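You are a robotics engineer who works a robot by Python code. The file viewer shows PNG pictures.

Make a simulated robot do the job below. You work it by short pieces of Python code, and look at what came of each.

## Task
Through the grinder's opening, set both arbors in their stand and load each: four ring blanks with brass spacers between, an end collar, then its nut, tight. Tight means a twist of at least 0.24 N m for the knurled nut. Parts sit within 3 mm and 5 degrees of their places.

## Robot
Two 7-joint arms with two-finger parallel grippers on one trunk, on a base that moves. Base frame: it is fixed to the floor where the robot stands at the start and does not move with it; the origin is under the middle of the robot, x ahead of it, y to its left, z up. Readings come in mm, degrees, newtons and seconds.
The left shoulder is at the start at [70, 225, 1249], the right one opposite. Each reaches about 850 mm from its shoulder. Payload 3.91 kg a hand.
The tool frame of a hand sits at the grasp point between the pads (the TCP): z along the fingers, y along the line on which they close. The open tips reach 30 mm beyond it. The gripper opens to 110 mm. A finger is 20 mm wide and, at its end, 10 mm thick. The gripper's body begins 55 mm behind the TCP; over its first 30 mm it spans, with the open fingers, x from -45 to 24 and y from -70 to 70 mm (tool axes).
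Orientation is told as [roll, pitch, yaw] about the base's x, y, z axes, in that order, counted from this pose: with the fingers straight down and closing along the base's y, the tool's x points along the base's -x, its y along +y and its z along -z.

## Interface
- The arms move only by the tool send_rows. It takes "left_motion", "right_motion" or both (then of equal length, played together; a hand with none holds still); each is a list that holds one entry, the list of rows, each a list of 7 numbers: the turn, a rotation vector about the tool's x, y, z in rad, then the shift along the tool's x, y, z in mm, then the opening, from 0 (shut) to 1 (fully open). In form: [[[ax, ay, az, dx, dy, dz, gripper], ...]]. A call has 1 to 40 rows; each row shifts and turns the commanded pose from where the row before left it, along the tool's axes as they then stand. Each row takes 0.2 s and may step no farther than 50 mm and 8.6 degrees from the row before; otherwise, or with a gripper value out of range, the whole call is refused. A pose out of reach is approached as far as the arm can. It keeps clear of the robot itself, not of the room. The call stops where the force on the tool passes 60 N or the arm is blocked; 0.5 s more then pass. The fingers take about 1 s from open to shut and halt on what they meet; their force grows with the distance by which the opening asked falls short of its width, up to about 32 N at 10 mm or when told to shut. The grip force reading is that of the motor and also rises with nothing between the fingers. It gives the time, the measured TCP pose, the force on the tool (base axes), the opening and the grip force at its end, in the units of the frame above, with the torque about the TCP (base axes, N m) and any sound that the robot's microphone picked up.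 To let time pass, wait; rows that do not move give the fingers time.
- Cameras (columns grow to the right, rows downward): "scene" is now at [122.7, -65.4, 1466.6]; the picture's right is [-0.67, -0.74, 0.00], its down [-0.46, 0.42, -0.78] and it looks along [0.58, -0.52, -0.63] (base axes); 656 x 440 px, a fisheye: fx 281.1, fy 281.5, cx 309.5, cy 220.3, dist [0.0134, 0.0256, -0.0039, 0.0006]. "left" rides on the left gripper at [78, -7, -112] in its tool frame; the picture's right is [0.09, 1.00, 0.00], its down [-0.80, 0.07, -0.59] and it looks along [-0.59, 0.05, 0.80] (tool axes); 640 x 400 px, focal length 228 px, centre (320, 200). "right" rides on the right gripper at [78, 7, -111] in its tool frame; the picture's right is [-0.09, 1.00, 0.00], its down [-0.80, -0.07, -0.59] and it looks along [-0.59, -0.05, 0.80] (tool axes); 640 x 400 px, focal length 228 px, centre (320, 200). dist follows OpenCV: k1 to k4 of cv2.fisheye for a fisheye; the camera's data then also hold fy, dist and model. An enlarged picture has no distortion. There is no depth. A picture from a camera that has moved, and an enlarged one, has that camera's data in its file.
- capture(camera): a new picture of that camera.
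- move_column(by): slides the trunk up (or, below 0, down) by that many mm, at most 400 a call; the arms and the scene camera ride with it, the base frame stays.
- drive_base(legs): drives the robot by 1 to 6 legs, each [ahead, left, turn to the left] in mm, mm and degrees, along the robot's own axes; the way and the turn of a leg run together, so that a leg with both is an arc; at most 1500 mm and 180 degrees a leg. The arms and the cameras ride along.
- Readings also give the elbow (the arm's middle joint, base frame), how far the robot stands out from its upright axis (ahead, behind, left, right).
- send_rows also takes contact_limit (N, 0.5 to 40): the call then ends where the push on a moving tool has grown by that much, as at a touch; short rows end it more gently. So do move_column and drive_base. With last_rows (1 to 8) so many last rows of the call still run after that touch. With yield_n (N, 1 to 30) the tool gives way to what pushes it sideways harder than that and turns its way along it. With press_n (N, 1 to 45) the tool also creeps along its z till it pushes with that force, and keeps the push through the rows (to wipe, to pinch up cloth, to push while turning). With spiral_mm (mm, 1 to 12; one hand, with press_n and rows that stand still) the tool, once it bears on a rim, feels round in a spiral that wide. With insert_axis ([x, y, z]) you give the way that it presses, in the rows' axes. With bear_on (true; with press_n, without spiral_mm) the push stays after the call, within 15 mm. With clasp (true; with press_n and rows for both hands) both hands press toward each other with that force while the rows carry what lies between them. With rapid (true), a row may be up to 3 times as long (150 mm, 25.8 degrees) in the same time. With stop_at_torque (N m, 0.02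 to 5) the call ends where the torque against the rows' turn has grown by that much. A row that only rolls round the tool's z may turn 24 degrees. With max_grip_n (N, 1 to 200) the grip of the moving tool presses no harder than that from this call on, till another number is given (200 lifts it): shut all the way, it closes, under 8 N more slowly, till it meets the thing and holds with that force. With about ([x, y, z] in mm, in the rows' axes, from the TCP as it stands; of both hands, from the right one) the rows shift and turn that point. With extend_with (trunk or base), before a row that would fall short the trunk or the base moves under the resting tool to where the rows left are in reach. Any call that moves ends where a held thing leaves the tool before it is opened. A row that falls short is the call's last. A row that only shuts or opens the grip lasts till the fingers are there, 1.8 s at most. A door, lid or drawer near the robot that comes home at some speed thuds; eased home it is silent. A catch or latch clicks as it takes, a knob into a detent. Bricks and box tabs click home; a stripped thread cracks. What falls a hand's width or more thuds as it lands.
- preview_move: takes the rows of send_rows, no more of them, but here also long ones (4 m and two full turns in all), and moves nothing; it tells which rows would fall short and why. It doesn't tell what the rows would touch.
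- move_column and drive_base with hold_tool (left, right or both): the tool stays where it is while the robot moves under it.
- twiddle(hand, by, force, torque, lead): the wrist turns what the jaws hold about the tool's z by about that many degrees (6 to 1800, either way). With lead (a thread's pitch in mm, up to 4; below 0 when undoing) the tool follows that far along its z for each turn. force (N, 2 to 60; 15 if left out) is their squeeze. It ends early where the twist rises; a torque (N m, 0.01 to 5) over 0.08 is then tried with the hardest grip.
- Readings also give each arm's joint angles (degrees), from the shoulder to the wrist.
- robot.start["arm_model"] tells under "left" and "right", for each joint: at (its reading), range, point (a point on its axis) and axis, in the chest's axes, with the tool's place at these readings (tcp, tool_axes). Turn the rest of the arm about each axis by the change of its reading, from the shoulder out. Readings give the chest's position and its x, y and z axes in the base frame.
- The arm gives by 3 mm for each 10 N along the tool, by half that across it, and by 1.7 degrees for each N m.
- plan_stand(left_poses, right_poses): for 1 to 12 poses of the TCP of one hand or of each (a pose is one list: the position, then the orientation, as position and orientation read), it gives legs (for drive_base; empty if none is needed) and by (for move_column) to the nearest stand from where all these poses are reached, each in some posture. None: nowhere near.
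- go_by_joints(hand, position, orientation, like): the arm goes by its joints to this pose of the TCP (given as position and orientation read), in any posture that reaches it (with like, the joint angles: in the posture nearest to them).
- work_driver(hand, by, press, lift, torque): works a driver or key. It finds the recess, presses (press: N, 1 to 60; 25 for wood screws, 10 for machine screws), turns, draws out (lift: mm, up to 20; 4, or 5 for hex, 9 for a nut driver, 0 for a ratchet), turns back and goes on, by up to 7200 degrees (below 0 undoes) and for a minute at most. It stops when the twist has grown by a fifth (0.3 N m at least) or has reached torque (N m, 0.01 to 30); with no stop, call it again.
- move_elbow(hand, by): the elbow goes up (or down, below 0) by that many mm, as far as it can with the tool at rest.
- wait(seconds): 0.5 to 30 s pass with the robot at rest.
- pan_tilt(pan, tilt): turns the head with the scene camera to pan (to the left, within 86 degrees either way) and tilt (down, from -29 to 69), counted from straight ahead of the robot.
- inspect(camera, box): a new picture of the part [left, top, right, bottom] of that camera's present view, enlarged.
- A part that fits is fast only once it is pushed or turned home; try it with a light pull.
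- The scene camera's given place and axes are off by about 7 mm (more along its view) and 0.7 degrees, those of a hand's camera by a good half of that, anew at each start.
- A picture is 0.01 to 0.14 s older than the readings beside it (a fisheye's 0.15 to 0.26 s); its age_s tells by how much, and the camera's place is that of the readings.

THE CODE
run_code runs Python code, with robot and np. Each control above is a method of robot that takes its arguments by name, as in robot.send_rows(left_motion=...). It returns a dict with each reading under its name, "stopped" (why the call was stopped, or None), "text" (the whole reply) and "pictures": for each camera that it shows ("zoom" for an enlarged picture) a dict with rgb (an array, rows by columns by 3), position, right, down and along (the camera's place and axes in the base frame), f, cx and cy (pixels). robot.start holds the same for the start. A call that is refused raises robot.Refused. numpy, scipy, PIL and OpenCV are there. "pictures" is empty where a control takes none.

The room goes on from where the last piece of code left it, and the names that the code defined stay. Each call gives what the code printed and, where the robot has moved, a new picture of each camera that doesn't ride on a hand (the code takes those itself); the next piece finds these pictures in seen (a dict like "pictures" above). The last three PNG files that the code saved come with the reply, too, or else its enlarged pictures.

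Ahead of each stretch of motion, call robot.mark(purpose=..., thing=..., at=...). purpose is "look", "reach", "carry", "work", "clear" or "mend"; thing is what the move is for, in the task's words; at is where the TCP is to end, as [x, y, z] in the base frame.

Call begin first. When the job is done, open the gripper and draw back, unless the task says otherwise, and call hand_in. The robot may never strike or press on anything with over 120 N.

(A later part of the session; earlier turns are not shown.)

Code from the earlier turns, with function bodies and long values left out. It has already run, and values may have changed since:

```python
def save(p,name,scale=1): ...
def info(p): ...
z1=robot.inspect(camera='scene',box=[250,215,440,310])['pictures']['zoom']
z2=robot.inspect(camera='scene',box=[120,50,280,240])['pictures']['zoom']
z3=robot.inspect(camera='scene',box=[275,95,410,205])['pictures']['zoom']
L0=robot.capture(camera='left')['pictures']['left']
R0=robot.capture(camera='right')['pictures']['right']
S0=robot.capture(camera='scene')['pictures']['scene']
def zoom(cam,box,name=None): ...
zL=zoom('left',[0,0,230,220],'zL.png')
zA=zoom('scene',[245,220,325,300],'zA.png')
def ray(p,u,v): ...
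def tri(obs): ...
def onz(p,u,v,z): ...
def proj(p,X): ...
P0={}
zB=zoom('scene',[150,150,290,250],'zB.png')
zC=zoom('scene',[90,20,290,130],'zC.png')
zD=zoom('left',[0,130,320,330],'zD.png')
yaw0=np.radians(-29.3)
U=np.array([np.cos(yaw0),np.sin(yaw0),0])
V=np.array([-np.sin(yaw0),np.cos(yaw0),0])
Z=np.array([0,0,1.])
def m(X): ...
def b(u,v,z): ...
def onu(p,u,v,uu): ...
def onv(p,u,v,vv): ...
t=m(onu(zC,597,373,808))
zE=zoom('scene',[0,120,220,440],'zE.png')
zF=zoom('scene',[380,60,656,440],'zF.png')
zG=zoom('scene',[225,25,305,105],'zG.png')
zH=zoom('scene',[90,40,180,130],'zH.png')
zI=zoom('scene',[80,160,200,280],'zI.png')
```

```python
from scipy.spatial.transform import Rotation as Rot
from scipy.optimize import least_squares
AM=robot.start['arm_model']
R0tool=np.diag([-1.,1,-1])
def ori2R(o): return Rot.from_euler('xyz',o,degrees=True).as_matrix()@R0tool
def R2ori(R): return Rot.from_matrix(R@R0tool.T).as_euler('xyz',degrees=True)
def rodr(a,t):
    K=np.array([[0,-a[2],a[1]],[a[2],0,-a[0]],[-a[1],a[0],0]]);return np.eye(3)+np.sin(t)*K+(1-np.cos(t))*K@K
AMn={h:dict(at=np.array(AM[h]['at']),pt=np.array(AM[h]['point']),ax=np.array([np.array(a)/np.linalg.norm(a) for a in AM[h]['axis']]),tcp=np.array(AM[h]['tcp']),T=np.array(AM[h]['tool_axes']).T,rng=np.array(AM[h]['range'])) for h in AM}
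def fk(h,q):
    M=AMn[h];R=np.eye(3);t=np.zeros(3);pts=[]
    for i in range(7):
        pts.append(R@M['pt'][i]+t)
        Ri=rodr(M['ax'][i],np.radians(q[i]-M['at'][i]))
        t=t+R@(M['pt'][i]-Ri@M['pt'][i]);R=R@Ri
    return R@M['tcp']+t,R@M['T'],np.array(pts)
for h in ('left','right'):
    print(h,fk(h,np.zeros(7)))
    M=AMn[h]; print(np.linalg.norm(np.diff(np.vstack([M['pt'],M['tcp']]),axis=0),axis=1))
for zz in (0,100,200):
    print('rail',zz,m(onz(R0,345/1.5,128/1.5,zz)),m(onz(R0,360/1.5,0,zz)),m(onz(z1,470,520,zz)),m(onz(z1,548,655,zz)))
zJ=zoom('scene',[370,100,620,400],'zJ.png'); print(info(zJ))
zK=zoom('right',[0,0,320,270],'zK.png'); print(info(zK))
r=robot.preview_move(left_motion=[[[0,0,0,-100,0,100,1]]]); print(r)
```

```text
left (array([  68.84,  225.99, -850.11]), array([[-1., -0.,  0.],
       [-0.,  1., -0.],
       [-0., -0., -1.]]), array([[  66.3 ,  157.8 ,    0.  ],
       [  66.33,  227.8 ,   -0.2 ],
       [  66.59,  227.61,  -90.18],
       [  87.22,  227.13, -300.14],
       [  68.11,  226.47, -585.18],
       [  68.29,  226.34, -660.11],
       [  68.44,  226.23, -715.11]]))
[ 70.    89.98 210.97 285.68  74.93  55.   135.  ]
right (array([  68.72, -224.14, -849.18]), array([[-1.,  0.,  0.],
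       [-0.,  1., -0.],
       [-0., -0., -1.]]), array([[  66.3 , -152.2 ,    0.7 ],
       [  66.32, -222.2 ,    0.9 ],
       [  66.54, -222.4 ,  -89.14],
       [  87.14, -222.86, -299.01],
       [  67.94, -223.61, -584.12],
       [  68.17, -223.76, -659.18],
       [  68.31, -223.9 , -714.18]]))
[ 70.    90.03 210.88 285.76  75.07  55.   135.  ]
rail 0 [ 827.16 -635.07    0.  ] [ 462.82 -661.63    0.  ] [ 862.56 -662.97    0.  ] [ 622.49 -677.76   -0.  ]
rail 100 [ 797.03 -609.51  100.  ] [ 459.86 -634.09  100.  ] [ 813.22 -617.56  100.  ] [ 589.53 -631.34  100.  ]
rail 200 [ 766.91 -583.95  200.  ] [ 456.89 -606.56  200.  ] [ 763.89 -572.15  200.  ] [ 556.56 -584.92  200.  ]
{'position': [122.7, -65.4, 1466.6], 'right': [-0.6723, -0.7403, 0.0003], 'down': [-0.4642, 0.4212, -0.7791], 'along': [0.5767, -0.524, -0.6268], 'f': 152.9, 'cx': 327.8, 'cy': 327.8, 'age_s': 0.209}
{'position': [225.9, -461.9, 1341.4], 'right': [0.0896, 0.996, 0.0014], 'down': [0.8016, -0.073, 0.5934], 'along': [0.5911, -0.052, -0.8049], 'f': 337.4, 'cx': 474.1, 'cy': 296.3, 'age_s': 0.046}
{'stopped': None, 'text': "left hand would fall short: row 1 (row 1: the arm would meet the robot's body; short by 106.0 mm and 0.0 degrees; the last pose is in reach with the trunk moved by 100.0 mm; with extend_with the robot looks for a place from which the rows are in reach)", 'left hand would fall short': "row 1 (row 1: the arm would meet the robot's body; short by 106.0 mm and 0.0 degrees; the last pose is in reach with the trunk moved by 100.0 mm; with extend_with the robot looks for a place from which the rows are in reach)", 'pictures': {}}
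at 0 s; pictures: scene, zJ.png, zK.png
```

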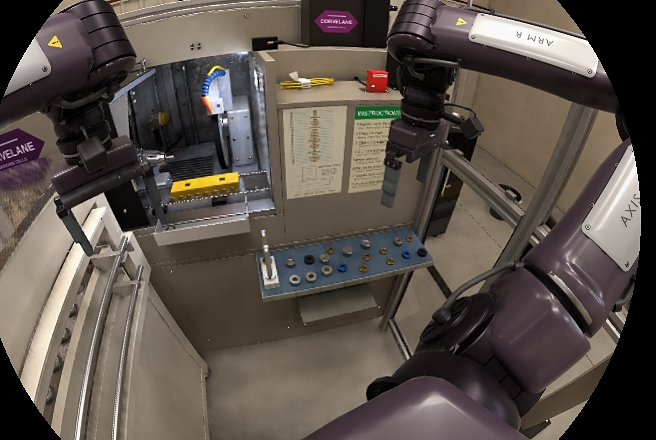

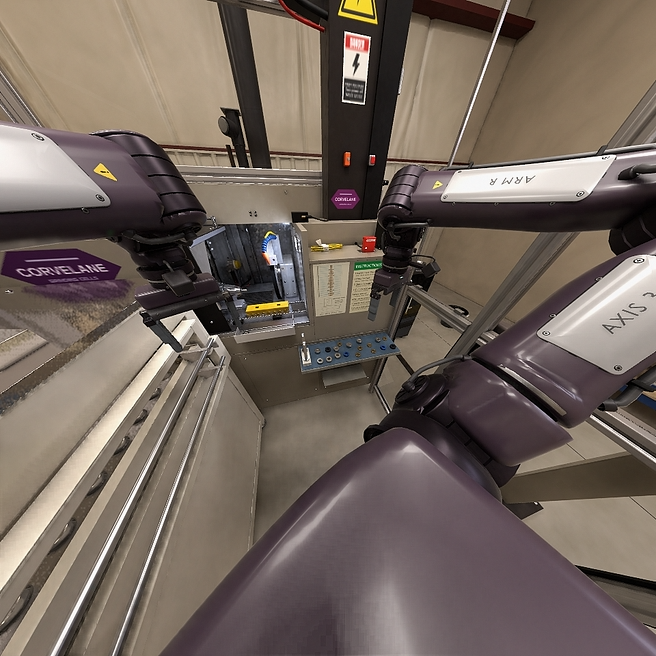

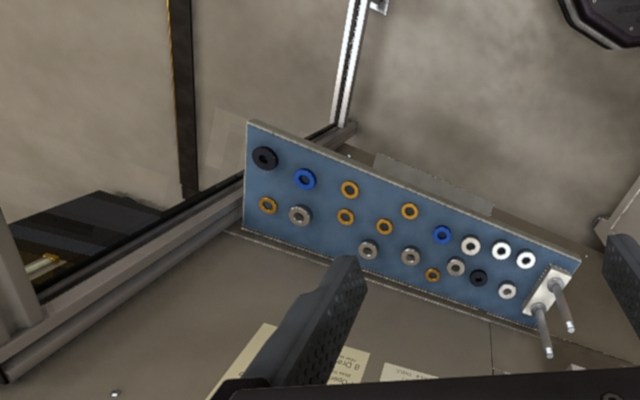

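```python
import time
def Rz(d): return rodr(np.array([0,0,1.]),np.radians(d))
def Rhand(psi,tilt):
    # machine frame: psi = lean heading (0: +u), camera on the far side
    t=np.radians(tilt)
    x=np.array([np.cos(t),0,np.sin(t)]);z=np.array([np.sin(t),0,-np.cos(t)]);y=np.cross(z,x)
    return Rz(psi)@np.stack([x,y,z],1)
def ik(h,p,R,q0,w=0.02,qref=None,margin=3):
    M=AMn[h];lo=M['rng'][:,0]+margin;hi=M['rng'][:,1]-margin;mid=(lo+hi)/2;half=(hi-lo)/2
    def f(q):
        pp,RR,_=fk(h,q)
        e=Rot.from_matrix(RR.T@R).as_rotvec()*200
        reg=w*100*((q-mid)/half)**3 if qref is None else w*(q-qref)
        return np.r_[pp-p,e,reg]
    s=least_squares(f,np.clip(q0,lo+.1,hi-.1),bounds=(lo,hi),max_nfev=60)
    return s.x,np.linalg.norm(s.fun[:6])
def test(bu,bv,hd,cz,poses,q0=np.array([90,40,-70,70,-40,50,0.])):
    Rb=Rz(hd);c=np.array([bu,bv,cz])
    for n,(p,R) in poses.items():
        q,e=ik('left',Rb.T@(np.array(p)-c),Rb.T@R,q0)
        pts=fk('left',q)[2]@Rb.T+c
        print(f'{n:8s} e={e:5.1f} q={np.round(q)} elbow={np.round(pts[3])} j5={np.round(pts[4])}')
poses={'B1':((660,-75,820),Rhand(0,35)),'S1':((770,-219,820),Rhand(0,35)),'S6':((750,-515,820),Rhand(-20,35)),'C2':((680,-463,820),Rhand(-20,35)),
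'N2':((675,-520,820),Rhand(-40,0)),'N1':((744,-138,820),Rhand(180,0)),'N1b':((744,-138,820),Rhand(-179,0)),'A1':((687,-4,900),Rhand(0,50)),'A2':((751,-4,900),Rhand(0,55)),
'mid':((680,80,1200),Rhand(0,35)),
'Rlow':((950,108,1055),Rhand(0,35)),'Rhi':((950,108,1200),Rhand(0,35)),'Llow':((950,227,1055),Rhand(10,35)),'Lhi':((950,227,1200),Rhand(10,35)),
'Rnut':((958,108,1190),Rhand(180,0)),'Lnut':((958,227,1190),Rhand(180,0))}
for st in [(300,-170,-30,1250),(300,-170,-30,1320),(330,-150,-15,1280)]:
    print(st);test(*st,poses)
print(m(onz(zK,560,5,250)),m(onz(zK,585,35,250)),m(onz(zK,615,48,250)),onz(zK,560,5,250),onz(zK,585,35,250),onz(zK,615,48,250),onz(R0,745/1.5,2,250))
```

```text
(300, -170, -30, 1250)
B1       e=  0.1 q=[  64.   59. -123.  133.  -58.  -81.    7.] elbow=[ 723.  136. 1166.] j5=[ 604.  -84. 1028.]
S1       e=  0.1 q=[  78.   33. -117.  108.  -72.  -54.   20.] elbow=[ 765.   -5. 1185.] j5=[ 682. -240. 1044.]
S6       e=  0.0 q=[ 48.   0. -73.  64. -34. -70. -69.] elbow=[ 658. -136. 1053.] j5=[ 676. -418. 1011.]
C2       e=  0.0 q=[ 39.   7. -74.  83. -34. -82. -65.] elbow=[ 648.  -86. 1020.] j5=[ 619. -369. 1003.]
N2       e=  0.1 q=[ 50. -20. -38.  32. -70. -71. -83.] elbow=[ 610. -216. 1085.] j5=[ 727. -472. 1034.]
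N1       e= 22.3 q=[ 104.   40. -144.  114.  -48.   -9. -169.] elbow=[ 767.   34. 1290.] j5=[ 739. -164. 1086.]
N1b      e= 20.2 q=[ 104.   40. -144.  114.  -48.   -8. -169.] elbow=[ 766.   37. 1290.] j5=[ 740. -161. 1086.]
A1       e=  8.8 q=[  66.   72. -127.  141.  -81. -101.   27.] elbow=[ 692.  190. 1194.] j5=[ 593.  -38. 1053.]
A2       e=  6.2 q=[  87.   65. -144.  136.  -81.  -94.   34.] elbow=[ 724.  156. 1227.] j5=[ 632.  -52. 1054.]
mid      e= 59.8 q=[ 71. 144. -28. 141. -81.  38. -44.] elbow=[ 374.  263. 1343.] j5=[ 580.   87. 1434.]
Rlow     e=  0.0 q=[ 35. 113. -46. 113. -48.  -9. -49.] elbow=[ 569.  263. 1343.] j5=[ 805.  117. 1276.]
Rhi      e=  0.0 q=[ 28. 125. -22. 109. -60.   9. -46.] elbow=[ 544.  241. 1405.] j5=[ 792.   99. 1411.]
Llow     e=  0.0 q=[ 49. 118. -63. 103. -46.  -5. -55.] elbow=[ 533.  275. 1338.] j5=[ 802.  206. 1274.]
Lhi      e=  0.0 q=[ 36. 127. -37.  99. -60.  11. -53.] elbow=[ 518.  253. 1396.] j5=[ 796.  189. 1411.]
Rnut     e= 37.7 q=[ -39.  144.  -43.   49.   81.   84. -123.] elbow=[ 703.   77. 1423.] j5=[ 963.  192. 1394.]
Lnut     e=  6.4 q=[ -40.  144.  -69.   50.   81.   64. -142.] elbow=[ 700.   83. 1423.] j5=[ 912.  275. 1414.]
(300, -170, -30, 1320)
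B1       e=  0.1 q=[  11.   58.  -96.  118.   66.  -64. -117.] elbow=[ 621.  190. 1148.] j5=[507. -15. 985.]
S1       e=  0.0 q=[ 30.  45. -77. 102. -18. -74. -58.] elbow=[ 672.  105. 1125.] j5=[ 680. -158. 1015.]
S6       e=  0.0 q=[ 44.  -4. -78.  51. -16. -62. -80.] elbow=[ 634. -146. 1109.] j5=[ 660. -413. 1011.]
C2       e=  0.0 q=[ 39.   6. -84.  73. -17. -73. -72.] elbow=[ 644.  -93. 1090.] j5=[ 606. -364. 1007.]
N2       e=  0.2 q=[  41.  -20.  -36.   31.  -37.  -72. -115.] elbow=[ 584. -203. 1122.] j5=[ 694. -451. 1033.]
N1       e= 29.3 q=[  92.   34. -144.  104.  -43.  -12. -169.] elbow=[ 772.    1. 1311.] j5=[ 739. -171. 1086.]
N1b      e= 27.1 q=[  92.   34. -144.  104.  -42.  -12. -169.] elbow=[ 772.    4. 1311.] j5=[ 741. -169. 1086.]
A1       e=  0.1 q=[ -47.   56.  -38.  129.   72.  -36. -144.] elbow=[ 490.  263. 1186.] j5=[ 472.   22. 1034.]
A2       e=  0.0 q=[ -32.   64.  -45.  123.   70.  -42. -134.] elbow=[ 547.  255. 1190.] j5=[ 530.   32. 1013.]
mid      e= 81.3 q=[ 83. 143. -52. 141. -81.  26. -55.] elbow=[ 373.  276. 1357.] j5=[ 605.  137. 1447.]
Rlow     e=  0.0 q=[ 36. 108. -57. 111. -39. -16. -53.] elbow=[ 586.  264. 1387.] j5=[ 809.  124. 1277.]
Rhi      e=  0.0 q=[ 31. 120. -33. 112. -55.   0. -46.] elbow=[ 554.  254. 1446.] j5=[ 798.  108. 1417.]
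Llow     e=  0.0 q=[ 44. 114. -71. 102. -34.  -9. -55.] elbow=[ 554.  272. 1399.] j5=[ 804.  211. 1275.]
Lhi      e=  0.0 q=[ 43. 122. -49. 102. -54.   2. -53.] elbow=[ 523.  267. 1436.] j5=[ 799.  198. 1416.]
Rnut     e=105.5 q=[  89.   55. -144.    5.   81.  112. -121.] elbow=[ 748.  111. 1302.] j5=[1008.  229. 1296.]
Lnut     e= 12.6 q=[ -52.  144.  -72.   52.   81.   50. -146.] elbow=[ 728.   68. 1458.] j5=[ 925.  272. 1430.]
(330, -150, -15, 1280)
B1       e=  0.0 q=[  56.   44. -115.  123.  -46.  -81.  -15.] elbow=[ 682.  192. 1144.] j5=[ 603.  -56. 1026.]
S1       e=  0.0 q=[ 36.  27. -77.  98. -32. -79. -58.] elbow=[ 644.  122. 1058.] j5=[ 685. -156. 1009.]
S6       e= 16.8 q=[ 42. -20. -81.  46.  -9. -61. -95.] elbow=[ 602. -113. 1078.] j5=[ 647. -384. 1001.]
C2       e=  0.0 q=[ 38. -12. -87.  64.  -9. -74. -88.] elbow=[ 603.  -75. 1053.] j5=[ 593. -355.  994.]
N2       e= 64.0 q=[ 37. -20. -59.  49. -48. -62. -96.] elbow=[ 592. -108. 1067.] j5=[ 688. -375. 1030.]
N1       e=  0.0 q=[  69.   33. -101.   97.  -69.  -20.  167.] elbow=[ 726.  131. 1181.] j5=[ 769. -132. 1080.]
N1b      e=  0.0 q=[  68.   33. -101.   97.  -70.  -20.  168.] elbow=[ 726.  132. 1181.] j5=[ 769. -132. 1080.]
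A1       e=  0.1 q=[  71.   52. -128.  136.  -64.  -95.    8.] elbow=[ 689.  223. 1203.] j5=[ 594.  -14. 1075.]
A2       e=  0.1 q=[ -14.   53.  -57.  128.   69.  -45. -157.] elbow=[ 480.  284. 1090.] j5=[524.  17. 999.]
mid      e= 76.6 q=[ 36. 120.   5. 141. -81.  33. -26.] elbow=[ 450.  322. 1413.] j5=[ 605.   86. 1454.]
Rlow     e=  0.0 q=[ 84.  80. -84. 109. -64. -24. -52.] elbow=[ 598.  316. 1274.] j5=[ 817.  132. 1277.]
Rhi      e=  0.0 q=[ 131.   74. -111.  106.  -80.   -9.  -46.] elbow=[ 605.  305. 1342.] j5=[ 805.  117. 1421.]
Llow     e=  0.0 q=[ -6. 103.  -6. 104. -50. -14. -51.] elbow=[ 554.  330. 1340.] j5=[ 808.  216. 1277.]
Lhi      e=  0.2 q=[ 158.   82. -137.   99.  -81.  -11.  -54.] elbow=[ 563.  329. 1325.] j5=[ 806.  213. 1421.]
Rnut     e= 12.3 q=[ 138.   42. -144.   73.  -81.   37.  124.] elbow=[ 663.  194. 1443.] j5=[ 921.   73. 1434.]
Lnut     e= 41.6 q=[ 140.   55. -144.   67.  -81.   27.  109.] elbow=[ 640.  251. 1407.] j5=[ 919.  196. 1424.]
[ 259.23 -132.72  250.  ] [282.61 -42.44 250.  ] [272.9   44.67 250.  ] [ 161.12 -242.6   250.  ] [ 225.68 -175.31  250.  ] [259.85 -94.59 250.  ] [195.78 186.62 250.  ]
at 0 s; pictures: none, as the robot has not moved
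```

```python
def fkJ(h,q):
    M=AMn[h];R=np.eye(3);t=np.zeros(3);pts=[];axs=[]
    for i in range(7):
        pts.append(R@M['pt'][i]+t);axs.append(R@M['ax'][i])
        Ri=rodr(M['ax'][i],np.radians(q[i]-M['at'][i]))
        t=t+R@(M['pt'][i]-Ri@M['pt'][i]);R=R@Ri
    p=R@M['tcp']+t;pts=np.array(pts);axs=np.array(axs)
    J=np.vstack([np.cross(axs,p-pts).T,axs.T*200])
    return p,R@M['T'],pts,J
def logR(R):
    c=np.clip((np.trace(R)-1)/2,-1,1);a=np.arccos(c)
    w=np.array([R[2,1]-R[1,2],R[0,2]-R[2,0],R[1,0]-R[0,1]])
    if a<1e-6: return w/2
    if a>3.1: return Rot.from_matrix(R).as_rotvec()
    return w*a/(2*np.sin(a))
def ikd(h,p,R,q0,it=40,k=0.0,pw=5):
    M=AMn[h];lo,hi=M['rng'].T;mid=(lo+hi)/2;half=(hi-lo)/2;q=np.array(q0,float)
    for _ in range(it):
        pp,RR,pts,J=fkJ(h,q);e=np.r_[p-pp,logR(R@RR.T)*200]
        n=np.linalg.norm(e)
        if n>80:e*=80/n
        free=np.ones(7)
        for _2 in range(2):
            Jf=J*free
            Ji=Jf.T@np.linalg.inv(Jf@Jf.T+25*np.eye(6))
            g=-k*((q-mid)/half)**pw*free
            dq=np.degrees(Ji@e+(np.eye(7)-Ji@Jf)@g)
            bad=((q+dq>hi)|(q+dq<lo))
            if not bad.any():break
            free=free*(~bad)
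        q=np.clip(q+dq,lo,hi)
        if k==0 and n<0.05:break
    pp,RR,pts,J=fkJ(h,q)
    return q,np.linalg.norm(np.r_[p-pp,logR(R@RR.T)*200]),pts
def margin(h,q): lo,hi=AMn[h]['rng'].T; return np.minimum(q-lo,hi-q).min()
def test(bu,bv,hd,cz,poses,verbose=False):
    Rb=Rz(hd);c=np.array([bu,bv,cz]);out=[]
    for n,(p,R) in poses.items():
        q0=np.array([70,50,-80,90,-50,0,-30.]) if R[0,0]>0 else np.array([110,30,-110,70,-60,40,130.])
        q,e,pts=ikd('left',Rb.T@(np.array(p)-c),Rb.T@R,q0,it=40,k=0.3)
        q,e,pts=ikd('left',Rb.T@(np.array(p)-c),Rb.T@R,q,it=10)
        pts=pts@Rb.T+c
        out.append(margin('left',q)-e)
        if verbose: print(f'{n:8s} e={e:5.1f} m={margin("left",q):3.0f} q={np.round(q)} elbow={np.round(pts[3])} j5={np.round(pts[4])}')
    return np.array(out)
poses={'B1':((660,-75,820),Rhand(-10,35)),'S1':((770,-219,820),Rhand(-10,35)),'S6':((750,-515,820),Rhand(-25,35)),'C2':((680,-463,820),Rhand(-40,35)),
'N2':((675,-520,820),Rhand(-40,0)),'N1':((744,-138,820),Rhand(180,0)),'A1':((687,-4,900),Rhand(0,45)),'A2':((751,-4,900),Rhand(0,55)),
'mid':((770,110,1170),Rhand(0,35)),
'Rlow':((950,108,1055),Rhand(0,35)),'Llow':((950,227,1055),Rhand(10,35)),'Lhi':((950,227,1200),Rhand(10,35)),
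'Rnut':((958,108,1190),Rhand(180,0)),'Lnut':((958,227,1190),Rhand(180,0))}
res=[];t0=time.time()
for bu in (200,250,300):
  for bv in (-230,-160,-90):
    for hd in (-15,-30,-45):
      for cz in (1250,1330):
        o=test(bu,bv,hd,cz,poses);res.append((np.minimum(o,15).sum(),bu,bv,hd,cz,np.round(o)))
print(time.time()-t0)
print(list(poses))
for r in sorted(res,key=lambda r:-r[0])[:14]:print(r)
```

```text
29.94460415840149
['B1', 'S1', 'S6', 'C2', 'N2', 'N1', 'A1', 'A2', 'mid', 'Rlow', 'Llow', 'Lhi', 'Rnut', 'Lnut']
(np.float64(88.44251428863318), 300, -230, -15, 1330, array([ 27.,  45.,  14.,  30., -38.,  14.,  17.,  26.,   7.,  34.,  37.,  10.,   1., -25.]))
(np.float64(74.08737464082685), 200, -230, -30, 1330, array([ 31.,  50.,  31.,  48.,  -3.,  20.,  22.,  32.,  18.,  39.,  42.,  13., -34., -51.]))
(np.float64(60.316310190486796), 250, -230, -15, 1330, array([ 31.,  52.,  11.,  30., -38.,  15.,  20.,  31.,  17.,  33.,  34.,  13., -16., -44.]))
(np.float64(41.584935536448896), 200, -160, -30, 1250, array([ 17.,  40.,  21.,  39.,   1.,  11.,   7.,  17.,  17.,  20.,  24.,  22., -48., -65.]))
(np.float64(40.90974509989463), 200, -160, -30, 1330, array([ 32.,  56.,  11.,  34., -40.,  15.,  21.,  31.,  14.,  35.,  38.,  11., -25., -49.]))
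(np.float64(37.21304761000788), 200, -230, -30, 1250, array([ 16.,  37.,  37.,  47.,  12.,  14.,   8.,  18.,  15.,  24.,  27.,  29., -59., -73.]))
(np.float64(32.35666151628912), 250, -160, -30, 1330, array([ 28.,  49.,  16.,  34., -32.,  15.,  18.,  21.,   5.,  37.,  43.,  20., -33., -57.]))
(np.float64(10.037259457215505), 250, -230, -15, 1250, array([ 16.,  41.,  17.,  33., -37.,  11.,   7.,  17.,  18.,  21.,  22.,   4., -33., -62.]))
(np.float64(7.651142794601256), 200, -230, -15, 1330, array([ 36.,  60.,   3.,  29., -49.,  15.,  26.,  37.,  16.,  32.,  34.,  16., -37., -60.]))
(np.float64(6.862177923919848), 250, -90, -30, 1330, array([ 32.,  54., -24.,  19., -56.,  11.,   6.,  13.,   0.,  30.,  36.,   8.,  -1., -25.]))
(np.float64(-7.366902774108809), 250, -230, -30, 1250, array([ 12.,  30.,  37.,  45.,  12.,  14.,   4.,  13.,   9.,  29.,  33.,  25., -78., -83.]))
(np.float64(-16.375407705837787), 300, -230, -30, 1330, array([ 25.,  36.,  33.,  46.,  14.,  22.,  12.,  11.,   0.,  37.,  33.,  26., -80., -94.]))
(np.float64(-35.98854685408157), 200, -90, -30, 1330, array([ 35.,  56., -44.,  18., -87.,  12.,  23.,  34.,  11.,  30.,  33.,   7.,  -9., -31.]))
(np.float64(-47.272126430470905), 250, -160, -30, 1250, array([  13.,   36.,   23.,   38.,    2.,   11.,    3.,   12.,    7.,   21.,   28.,   24.,  -58., -127.]))
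at 0 s; pictures: none, as the robot has not moved
```

```python
def family(bu,bv,hd,cz,p,R,n=60,freeyaw=False,seed=0):
    Rb=Rz(hd);c=np.array([bu,bv,cz]);rs=np.random.RandomState(seed);lo,hi=AMn['left']['rng'].T.copy();out=[]
    sv=AMn['left']['rng'].copy()
    if freeyaw: AMn['left']['rng'][6]=[-1000,1000]
    for i in range(n):
        q0=lo+(hi-lo)*rs.rand(7)
        q,e,pts=ikd('left',Rb.T@(np.array(p)-c),Rb.T@R,q0,it=40)
        if e<0.5:
            if freeyaw:q[6]=(q[6]+180)%360-180
            out.append((np.minimum(q-lo,hi-q)[:6].min(),q,pts@Rb.T+c))
    AMn['left']['rng']=sv
    return sorted(out,key=lambda o:-o[0])
for st in [(260,-200,-25,1300),(260,-200,-25,1400),(300,-200,-25,1400)]:
  for p in [(958,108,1190),(958,227,1190)]:
    print(st,p)
    for mg,q,pts in family(*st,p,Rhand(180,0),freeyaw=True,n=50)[:6]: print('  ',round(mg),np.round(q),np.round(pts[3]),np.round(pts[4]))
```

```text
(260, -200, -25, 1300) (958, 108, 1190)
   18 [ 129.   21.  126.   58.   66.   57. -144.] [ 667.   -2. 1465.] [ 907.  145. 1420.]
   11 [ 127.   21.  122.   54.   73.   54. -139.] [ 673.   -4. 1456.] [ 912.  148. 1424.]
   8 [-44. 139.  10.  53. -76.  53. 109.] [ 655.   81. 1451.] [ 938.   52. 1425.]
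   7 [ 140.   22.  140.   69.   26.   65. -175.] [ 638.   13. 1500.] [ 890.  114. 1411.]
   5 [-45. 138.  13.  51. -79.  51. 107.] [ 657.   82. 1446.] [ 941.   53. 1427.]
   5 [-41. 142.   1.  58. -65.  58. 118.] [ 647.   74. 1467.] [ 928.   52. 1420.]
(260, -200, -25, 1300) (958, 227, 1190)
   15 [ 131.   41.  132.   41.   60.   71. -155.] [ 661.   94. 1432.] [ 894.  257. 1404.]
   15 [ 134.   38.  132.   47.   48.   71. -165.] [ 656.   86. 1446.] [ 889.  245. 1404.]
   14 [ 128.   43.  133.   35.   67.   72. -148.] [ 664.  102. 1418.] [ 898.  265. 1403.]
   14 [ 128.   43.  133.   35.   68.   72. -147.] [ 664.  103. 1417.] [ 898.  266. 1403.]
   11 [138.  36. 136.  54.  27.  72. 177.] [ 647.   80. 1464.] [ 887.  223. 1403.]
   10 [ 125.   46.  136.   29.   74.   75. -141.] [ 665.  113. 1402.] [ 902.  273. 1400.]
(260, -200, -25, 1400) (958, 108, 1190)
   22 [ 118.   19.  125.   62.   60.   44. -150.] [ 691.  -23. 1522.] [ 913.  134. 1434.]
   15 [-50. 132.  14.  61. -63.  43. 121.] [ 661.  107. 1517.] [ 932.   64. 1435.]
   14 [ 113.   18.  118.   58.   70.   38. -142.] [ 699.  -31. 1503.] [ 922.  136. 1439.]
   13 [-53. 129.  24.  58. -71.  37. 115.] [ 664.  115. 1501.] [ 939.   67. 1440.]
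   10 [ 112.   18.  116.   57.   74.   35. -140.] [ 701.  -33. 1495.] [ 925.  136. 1441.]
   9 [-45. 138.  -0.  66. -47.  49. 133.] [ 657.   90. 1541.] [ 919.   66. 1429.]
(260, -200, -25, 1400) (958, 227, 1190)
   19 [ 115.   40.  127.   40.   65.   53. -151.] [ 687.   80. 1481.] [ 906.  256. 1425.]
   17 [ 118.   40.  130.   45.   58.   55. -158.] [ 685.   77. 1493.] [ 901.  250. 1423.]
   17 [ 114.   41.  127.   39.   67.   52. -149.] [ 688.   82. 1477.] [ 907.  257. 1426.]
   16 [ 120.   39.  131.   48.   52.   57. -163.] [ 682.   76. 1501.] [ 898.  245. 1421.]
   15 [-51. 131.  -6.  50. -47.  58. 118.] [ 662.  115. 1507.] [ 928.  171. 1420.]
   15 [-51. 131.  -5.  50. -48.  57. 117.] [ 662.  115. 1506.] [ 929.  171. 1420.]
(300, -200, -25, 1400) (958, 108, 1190)
   22 [ 125.   14.  125.   78.   52.   42. -161.] [ 713.  -44. 1555.] [ 911.  124. 1436.]
   21 [ 119.   12.  118.   75.   63.   36. -154.] [ 723.  -59. 1533.] [ 918.  128. 1441.]
   20 [-38. 126.  10.  75. -64.  35. 124.] [ 672.  143. 1530.] [ 934.   72. 1441.]
   16 [-39. 124.  15.  74. -68.  33. 121.] [ 672.  149. 1521.] [ 937.   73. 1443.]
   14 [-35. 133.  -1.  78. -52.  42. 132.] [ 670.  122. 1555.] [ 925.   71. 1436.]
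   11 [-42. 121.  21.  72. -73.  29. 119.] [ 673.  156. 1508.] [ 941.   76. 1446.]
(300, -200, -25, 1400) (958, 227, 1190)
   25 [ 122.   31.  119.   62.   59.   45. -163.] [ 724.   42. 1522.] [ 907.  242. 1433.]
   22 [ 120.   31.  118.   60.   62.   44. -161.] [ 726.   40. 1517.] [ 909.  244. 1434.]
   19 [-36. 128. -12.  64. -50.  49. 117.] [ 669.  143. 1535.] [ 932.  177. 1429.]
   16 [ 117.   31.  115.   58.   68.   40. -157.] [ 731.   37. 1506.] [ 914.  246. 1437.]
   14 [134.  34. 133.  70.  25.  54. 171.] [ 696.   67. 1558.] [ 898.  218. 1424.]
   12 [135.  35. 135.  70.  21.  55. 169.] [ 694.   69. 1560.] [ 898.  215. 1423.]
at 0 s; pictures: none, as the robot has not moved
```

```python
for uv in [(892,310),(1040,440),(1100,480),(1255,660),(1070,440),(1170,210)]:
    print(uv,m(onv(S0,uv[0]/2,uv[1]/2,-575)))
print('post',m(onu(z1,545,228,800)),m(onu(zK,243,185,800)), m(onu(zK,10,350,800)))
# feeder rails: left cam and scene
for n,o in {'rod1 end':[(zI,300,400),(L0,478/1.5,352/1.5)],'rod2 end':[(zI,377,518),(L0,476/1.5,304/1.5)],'brk2':[(zI,358,595),(L0,502/1.5,277/1.5)],'brk1':[(zI,272,472),(L0,507/1.5,326/1.5)]}.items():
    X,e=tri(o);print(n,m(X),e)
print(robot.plan_stand(left_poses=[list(b(958,227,1190))+[0,0,-29],list(b(675,-520,820))+[0,0,-60],list(b(958,108,1190))+[0,0,-29]]))
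```

```text
(892, 310) [ 767.48 -575.   1128.84]
(1040, 440) [ 441.88 -575.   1126.06]
(1100, 480) [ 349.53 -575.   1143.39]
(1255, 660) [ 103.89 -575.   1137.7 ]
(1070, 440) [ 406.5  -575.   1153.76]
(1170, 210) [ 407.4  -575.   1422.06]
post [ 800.   -564.94  773.52] [ 800.   -610.97  689.18] [ 800.   -588.31 1121.44]
rod1 end [ 605.27  304.7  1108.47] [0.04 0.04]
rod2 end [ 618.89  311.67 1004.14] [1.16 1.16]
brk2 [573.39 318.11 989.77] [2.02 2.02]
brk1 [ 569.15  314.55 1093.64] [2.2 2.2]
{'stopped': None, 'text': 'legs: [[225.0, -375.0, 0.0], [0.0, 0.0, -60.0]]\nby: 0.0', 'legs': [[225.0, -375.0, 0.0], [0.0, 0.0, -60.0]], 'by': 0.0, 'pictures': {}}
at 0 s; pictures: scene
```

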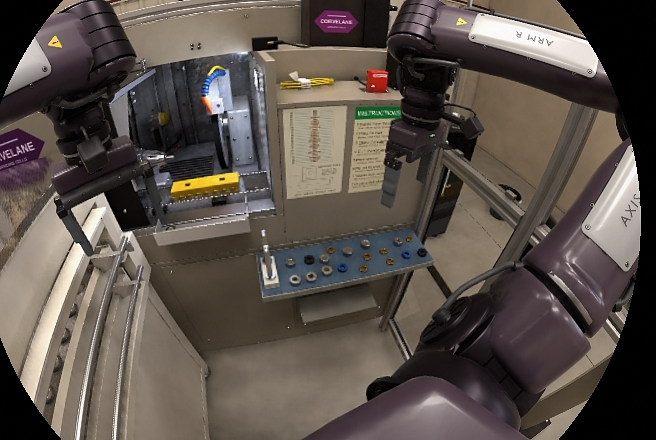

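```python
Rm=Rz(np.degrees(yaw0))   # machine -> base
def bp(p,R): return list(np.round(Rm@np.array(p,float),1))+list(np.round(R2ori(Rm@R),1))
def ps(lst):
    r=robot.plan_stand(left_poses=[[float(x) for x in bp(*a)] for a in lst])
    if r.get('legs'): 
        l=np.array(r['legs']);return m([l[0,0],l[0,1],0])[:2],l[:,2].sum()+29.3,r['by'],r['legs']
    return r['text']
for n in ['S6','N2','C2','A1']: print(n,ps([poses[n]]))
print('N2b',ps([((675,-520,820),Rhand(150,0))]))
print('Lnut',ps([poses['Lnut']]))
print('S6+Llow',ps([poses['S6'],poses['Llow'],poses['A1'],poses['B1'],poses['Lhi']]))
for st in [(310,-215,-30,1250),(310,-215,-30,1320),(340,-220,-30,1280)]:
    print(st)
    for p in [(675,-520,820),(958,227,1190),(958,108,1190)]:
        for mg,q,pts in [o for o in family(*st,p,Rhand(180,0),freeyaw=True,n=50) if o[1][2]<90][:2]: print('  ',p,round(mg),np.round(q),np.round(pts[3]),np.round(pts[4]))
```

```text
S6 (array([ 248.92, -290.32]), np.float64(-0.6999999999999993), -200.0, [[75.0, -375.0, 0.0], [0.0, 0.0, -30.0]])
N2 (array([ 248.92, -290.32]), np.float64(-30.7), 0.0, [[75.0, -375.0, 0.0], [0.0, 0.0, -60.0]])
C2 (array([ 248.92, -290.32]), np.float64(14.3), -100.0, [[75.0, -375.0, 0.0], [0.0, 0.0, -15.0]])
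A1 (array([138.81, -94.11]), np.float64(29.3), 0.0, [[75.0, -150.0, 0.0]])
N2b (array([ 248.92, -290.32]), np.float64(-30.7), 0.0, [[75.0, -375.0, 0.0], [0.0, 0.0, -60.0]])
Lnut (array([502.54,  24.01]), np.float64(29.3), 0.0, [[450.0, -225.0, 0.0]])
S6+Llow (array([ 518.55, -311.02]), np.float64(-0.6999999999999993), 0.0, [[300.0, -525.0, 0.0], [0.0, 0.0, -30.0]])
(310, -215, -30, 1250)
   (675, -520, 820) 13 [  77.   -9. -107.   56.  -71.   -2. -173.] [ 694. -252. 1181.] [ 678. -520. 1085.]
   (675, -520, 820) 13 [  81.  -10. -113.   58.  -67.    3. -169.] [ 694. -257. 1195.] [ 671. -519. 1085.]
   (958, 227, 1190) 8 [-25. 134. -24.  51. -76.  64.  91.] [ 681.   89. 1426.] [ 957.  160. 1413.]
   (958, 227, 1190) 7 [-21. 140. -36.  61. -51.  69. 111.] [ 664.   77. 1451.] [ 933.  161. 1407.]
   (958, 108, 1190) 9 [-16. 138. -12.  72. -73.  54. 113.] [ 653.   84. 1456.] [ 935.   52. 1424.]
   (958, 108, 1190) 6 [-16. 141. -16.  74. -68.  56. 116.] [ 649.   77. 1464.] [ 931.   52. 1422.]
(310, -215, -30, 1320)
   (675, -520, 820) 12 [ 51. -11. -67.  37. -71. -45. 152.] [ 643. -233. 1143.] [ 722. -495. 1063.]
   (675, -520, 820) 11 [ 58. -12. -85.  37. -71. -27. 163.] [ 655. -246. 1170.] [ 707. -510. 1077.]
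   (958, 227, 1190) 18 [-20. 129. -25.  62. -63.  54. 104.] [ 669.  117. 1484.] [ 943.  168. 1424.]
   (958, 227, 1190) 17 [-20. 127. -22.  60. -67.  52. 101.] [ 670.  122. 1478.] [ 947.  169. 1426.]
   (958, 108, 1190) 9 [-16. 126.  -5.  76. -75.  39. 115.] [ 662.  125. 1483.] [ 938.   65. 1438.]
   (958, 108, 1190) 5 [-18. 142. -25.  84. -43.  53. 135.] [ 652.   72. 1534.] [ 916.   65. 1425.]
(340, -220, -30, 1280)
   (675, -520, 820) 13 [  72.  -10. -106.   57.  -70.   -8. -172.] [ 715. -256. 1185.] [ 685. -521. 1084.]
   (675, -520, 820) 13 [  73.  -10. -108.   57.  -69.   -6. -171.] [ 715. -257. 1189.] [ 683. -521. 1084.]
   (958, 227, 1190) 12 [-11. 135. -34.  69. -61.  57. 105.] [ 668.  107. 1478.] [ 942.  166. 1420.]
   (958, 227, 1190) 8 [-12. 139. -40.  73. -49.  61. 114.] [ 666.   94. 1490.] [ 932.  167. 1416.]
   (958, 108, 1190) 12 [ -6. 135. -17.  84. -70.  47. 118.] [ 656.  111. 1484.] [ 932.   60. 1431.]
   (958, 108, 1190) 12 [ -6. 135. -17.  84. -70.  47. 118.] [ 656.  111. 1484.] [ 932.   60. 1431.]
at 0 s; pictures: scene
```

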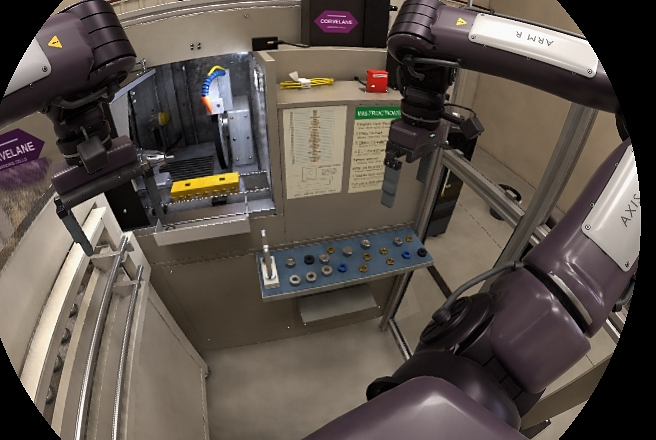

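```python
last=robot.start
def chest(r=None):
    r=r or last; return np.array(r['chest position']),np.array(r['chest axes']).T
def show(r,keys=('clock','left_position','left_orientation','left_force','left_ft_torque','left_width','left_finger_force','left_joint angles','left_elbow')):
    print('stopped:',r['stopped'],'|',' '.join(f"{k.replace('left_','')}={r.get(k)}" for k in keys))
qpark=[-55,3,0,85,-30,0,0]
p,R,pts=fk('right',qpark);c,Rc=chest()
pp=Rc@p+c;print(pp,R2ori(Rc@R),pts@Rc.T+c)
robot.mark(purpose='clear',thing='right arm, tucked in for the narrow bay',at=[float(x) for x in pp])
try:
    r=robot.go_by_joints(hand='right',position=[float(x) for x in pp],orientation=[float(x) for x in R2ori(Rc@R)],like=qpark); last=r
    print(r['text'])
except robot.Refused as e: print('refused',e)
```

```text
[  70.19 -112.48  602.64] [ 28.01 -29.95   3.46] [[  69.8  -155.7  1250.37]
 [  69.85 -225.7  1250.38]
 [  -3.83 -230.41 1198.85]
 [-164.11 -241.4  1062.24]
 [ -38.89 -243.85  805.39]
 [  -8.   -206.64  747.98]
 [  14.63 -179.41  705.89]]
clock: 5.3
left_position: [494.8, -44.7, 1255.8]
left_orientation: [0.1, 0.1, 0.0]
left_force: [-0.2, 0.2, 0.5]
left_ft_torque: [0.02, 0.03, 0.01]
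left_width: 109.9
left_finger_force: 0.1
left_joint angles: [142.0, -12.5, -125.4, 59.9, -84.0, 66.1, 148.4]
left_elbow: [256.8, 145.0, 1469.8]
right_position: [69.2, -113.3, 603.2]
right_orientation: [27.8, -30.0, 3.4]
right_force: [0.0, 0.3, -0.2]
right_ft_torque: [0.02, 0.01, 0.01]
right_width: 109.9
right_finger_force: 0.0
right_joint angles: [-55.2, 4.1, -1.3, 85.2, -28.6, 0.8, 0.9]
right_elbow: [-165.1, -246.0, 1060.1]
trunk travel left (down, up): [-744.0, 196.0]
robot x, y, heading: [-0.1, 2.4, 0.2]
stands out: [548.0, 265.0, 289.0, 296.0]
chest position: [2.2, -1.7, 1248.3]
chest axes: [[1.0, 0.0, -0.0017], [0.0, 1.0, 0.001], [0.0017, -0.001, 1.0]]
head pan, tilt: [-42.2, 38.6]
at 5 s; pictures: scene
```

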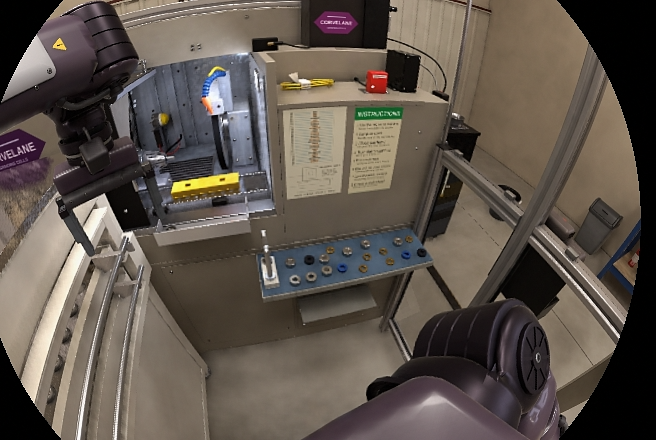

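```python
from scipy.spatial.transform import Slerp
def cur(r=None):
    r=r or last; return np.array(r['left_position'],float),ori2R(r['left_orientation'])
def mcur(r=None):
    p,R=cur(r); return Rm.T@p,Rm.T@R
def rows_from(poses,p0,R0,grips):
    rows=[];p,R=p0,R0
    for (pn,Rn),g in zip(poses,grips):
        rows.append([float(x) for x in np.r_[Rot.from_matrix(R.T@Rn).as_rotvec(),R.T@(pn-p),g]]);p,R=pn,Rn
    return rows
def path(wps,step=40,astep=7.5,blend=40,ease=True,nmin=1):
    # wps: list of (p,R); rounded corners; returns sampled poses
    P=np.array([w[0] for w in wps],float);Rs=Rot.from_matrix(np.array([w[1] for w in wps]))
    n=len(P);sl=Slerp(np.arange(n),Rs);ts=np.linspace(0,n-1,400*(n-1)+1)
    X=np.stack([np.interp(ts,np.arange(n),P[:,k]) for k in range(3)],1)
    for i in range(1,n-1):
        bl=blend[i-1] if hasattr(blend,'__len__') else blend
        l0=np.linalg.norm(P[i]-P[i-1]);l1=np.linalg.norm(P[i+1]-P[i])
        if bl<=0 or l0<1e-6 or l1<1e-6: continue
        a=min(bl/l0,.5);c=min(bl/l1,.5);A=P[i]+(P[i-1]-P[i])*a;C=P[i]+(P[i+1]-P[i])*c
        k=(ts>=i-a)&(ts<=i+c);s=((ts[k]-(i-a))/(a+c))[:,None]
        X[k]=(1-s)**2*A+2*s*(1-s)*P[i]+s**2*C
    RR=sl(ts)
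    d=np.maximum(np.linalg.norm(np.diff(X,axis=0),axis=1)/step,np.degrees((RR[:-1].inv()*RR[1:]).magnitude())/astep)
    S=np.r_[0,np.cumsum(d+1e-9)];tot=S[-1]
    if ease and tot>2:
        N=int(np.ceil(tot+1));w=np.ones(N);w[0]=w[-1]=.5
    else:
        N=max(int(np.ceil(tot-1e-4)),nmin);w=np.ones(N)
    sN=np.cumsum(w)/w.sum()*tot;tt=np.clip(np.interp(sN,S,ts),0,n-1)
    return [(np.array([np.interp(t,ts,X[:,k]) for k in range(3)]),sl(t).as_matrix()) for t in tt]
def links(r=None):
    r=r or last;c,Rc=chest(r);pts=fk('left',r['left_joint angles'])[2]@Rc.T+c
    return pts@Rm
def report(r):
    p,R=mcur(r);L=links(r)
    print(f"t={r['clock']} stop={r['stopped']} p={p} ori={R2ori(R)} F={Rm.T@np.array(r['left_force'])} T={Rm.T@np.array(r['left_ft_torque'])} w={r['left_width']} ff={r['left_finger_force']}\n   q={r['left_joint angles']} elbow={np.round(L[3])} j5={np.round(L[4])}")
    extra=[l for l in r['text'].split('\n') if not l.startswith(('clock','left_','right_','trunk travel','robot x','stands out','chest','head pan'))]
    if extra: print('   ',extra)
grip=1.0
def move(wps,g=None,step=40,astep=7.5,blend=40,ease=True,nmin=1,hold=0,preview=False,start=None,quiet=False,**kw):
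    # wps in the machine frame
    global last,grip
    p0,R0_=start or mcur()
    ps_=path([(p0,R0_)]+[(np.array(p,float),R) for p,R in wps],step,astep,blend,ease,nmin)
    ps_+= [ps_[-1]]*hold
    gg=grip if g is None else g
    rows=rows_from(ps_,p0,R0_,[gg]*len(ps_))
    if preview:
        print(len(rows),'rows:',robot.preview_move(left_motion=[rows[:40]])['text']);return rows
    assert len(rows)<=40,len(rows)
    r=robot.send_rows(left_motion=[rows],**kw);last=r;grip=gg
    if not quiet: report(r)
    return r
def mark(purpose,thing,p): robot.mark(purpose=purpose,thing=thing,at=[float(x) for x in np.round(Rm@np.array(p,float),1)])
S1=robot.capture(camera='scene')['pictures']['scene']
# keep a few sharp views from this first stand for triangulation
V0={'shelfL':zoom('scene',[245,220,345,310]),'shelfR':zoom('scene',[335,215,435,300]),'stand':zoom('scene',[160,150,260,230]),'nozzle':zoom('scene',[170,50,270,150]),'open':zoom('scene',[110,30,300,240])}
p0,R0_=cur()
tgt=(Rm.T@np.array([400,60,1256.]),Rm.T@Rz(-50)@R0_)
move([tgt],g=0.4,preview=True)
mark('reach','first arbor',tgt[0])
r=move([tgt],g=0.4);print(tgt[0],R2ori(tgt[1]))
```

```text
8 rows: every row is in reach
t=7.9 stop=None p=[ 318.75  249.97 1256.2 ] ori=[  0.2  -0.1 -20.9] F=[-0.33 -0.64 -0.2 ] T=[-0.03 -0.01  0.  ] w=44.2 ff=0.1
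   q=[158.6, 16.6, -121.9, 103.7, -68.1, 60.8, 120.0] elbow=[  16.  350. 1516.] j5=[ 263.  210. 1483.]
    ["left joints allow a turn about the tool's z of: [300.0, -50.0]"]
[ 319.46  248.08 1256.  ] [  0.1   0.1 -20.7]
at 8 s; pictures: scene, 038_zoom.png, 039_zoom.png, 040_zoom.png
```

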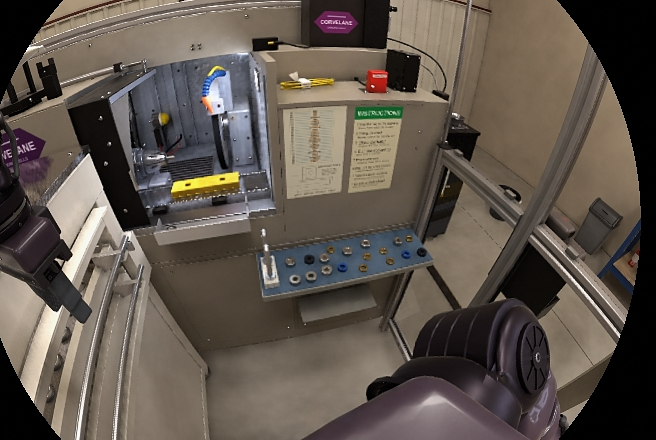

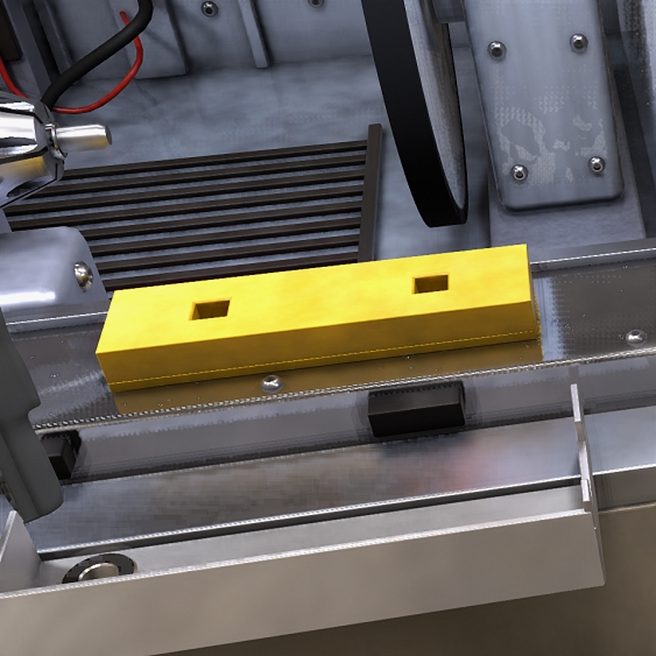

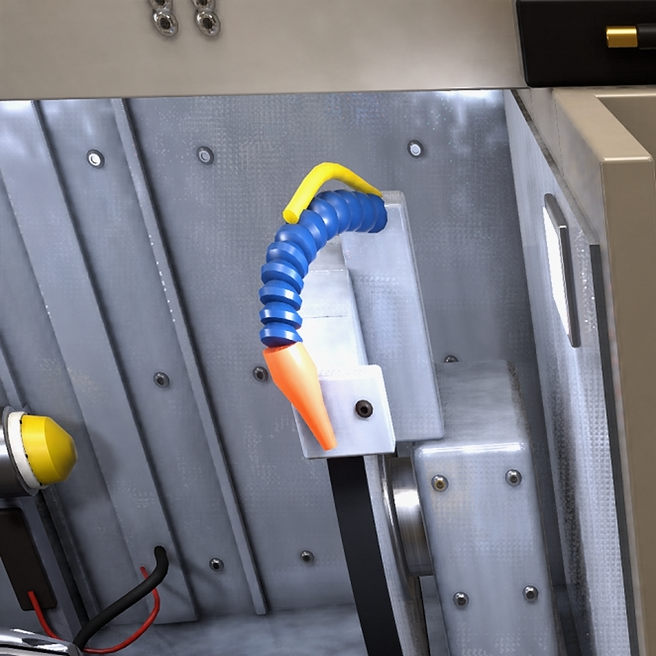

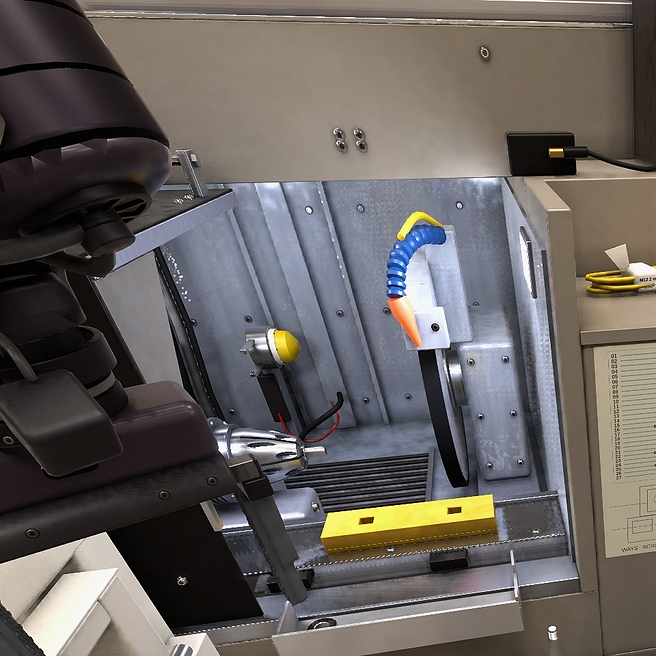

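```python
V0['open2']=zoom('scene',[50,40,290,240])
def leg_to(u,v,hd,frac=1.0):
    x,y,h=last['robot x, y, heading'];T=b(u,v,0)
    d=Rz(-h)@(T-np.array([x,y,0]));th=np.radians(hd+np.degrees(yaw0)-h)
    Vm=np.eye(2) if abs(th)<1e-6 else np.array([[np.sin(th),-(1-np.cos(th))],[1-np.cos(th),np.sin(th)]])/th
    s=np.linalg.solve(Vm,d[:2]);return [float(s[0]*frac),float(s[1]*frac),float(np.degrees(th)*frac)]
lg=leg_to(315,-220,-33,0.7);print(lg)
mark('reach','first arbor',(683,-388,1256))
r=robot.drive_base(legs=[lg]);last=r;report(r);x,y,h=r['robot x, y, heading'];print(m([x,y,0]),h+29.3,r['stands out'])
```

```text
[237.63440525052576, -156.22899407550378, -43.75]
t=10.8 stop=None p=[ 653.73 -160.4  1255.7 ] ori=[  0.1  -0.2 -64.8] F=[ 0.7  -0.64 -0.2 ] T=[-0.01  0.02  0.  ] w=44.2 ff=0.0
   q=[158.7, 16.6, -122.0, 103.7, -68.2, 60.8, 119.9] elbow=[ 503.  120. 1515.] j5=[ 584. -152. 1482.]
[ 249.98 -115.66    0.  ] -14.599999999999998 [459.0, 265.0, 363.0, 297.0]
at 11 s; pictures: scene, 044_zoom.png
```

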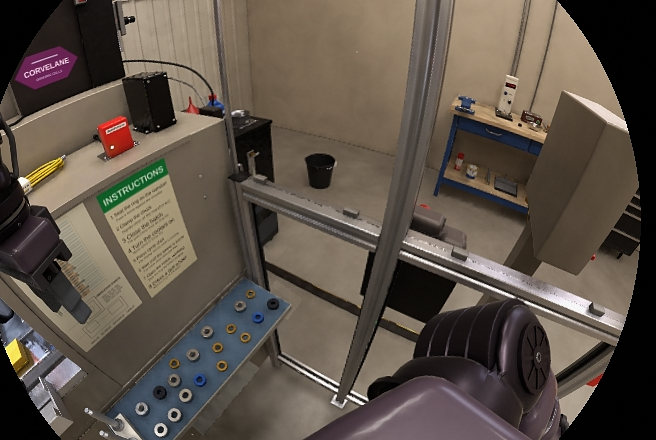

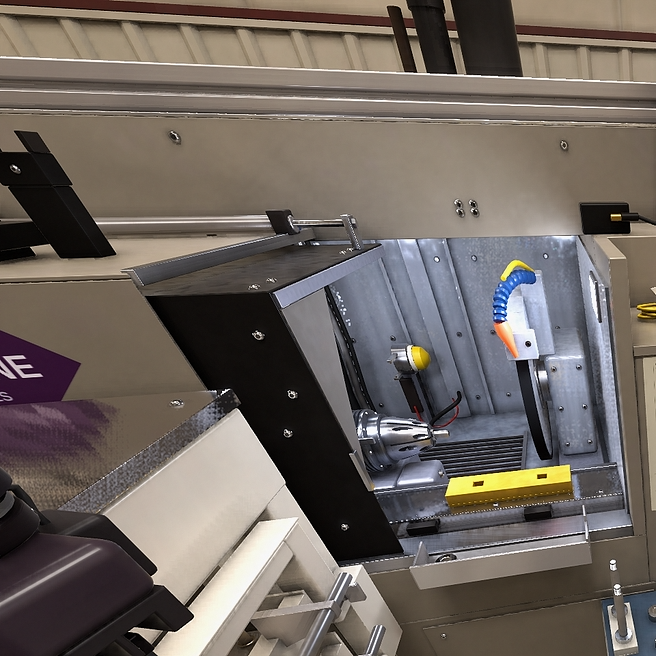

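```python
S2=robot.capture(camera='scene')['pictures']['scene'];save(S2,'S2.png',2);save(S1,'S1.png',2)
V1={'shelfL':zoom('scene',[80,350,200,440]),'shelfR':zoom('scene',[180,270,300,390]),'shelf':zoom('scene',[80,270,300,440])}
save(V1['shelf'],'v1.png')
print(m(S2['position']))
```

```text
[ 350.69 -211.54 1465.8 ]
at 11 s; pictures: S2.png, S1.png, v1.png
```

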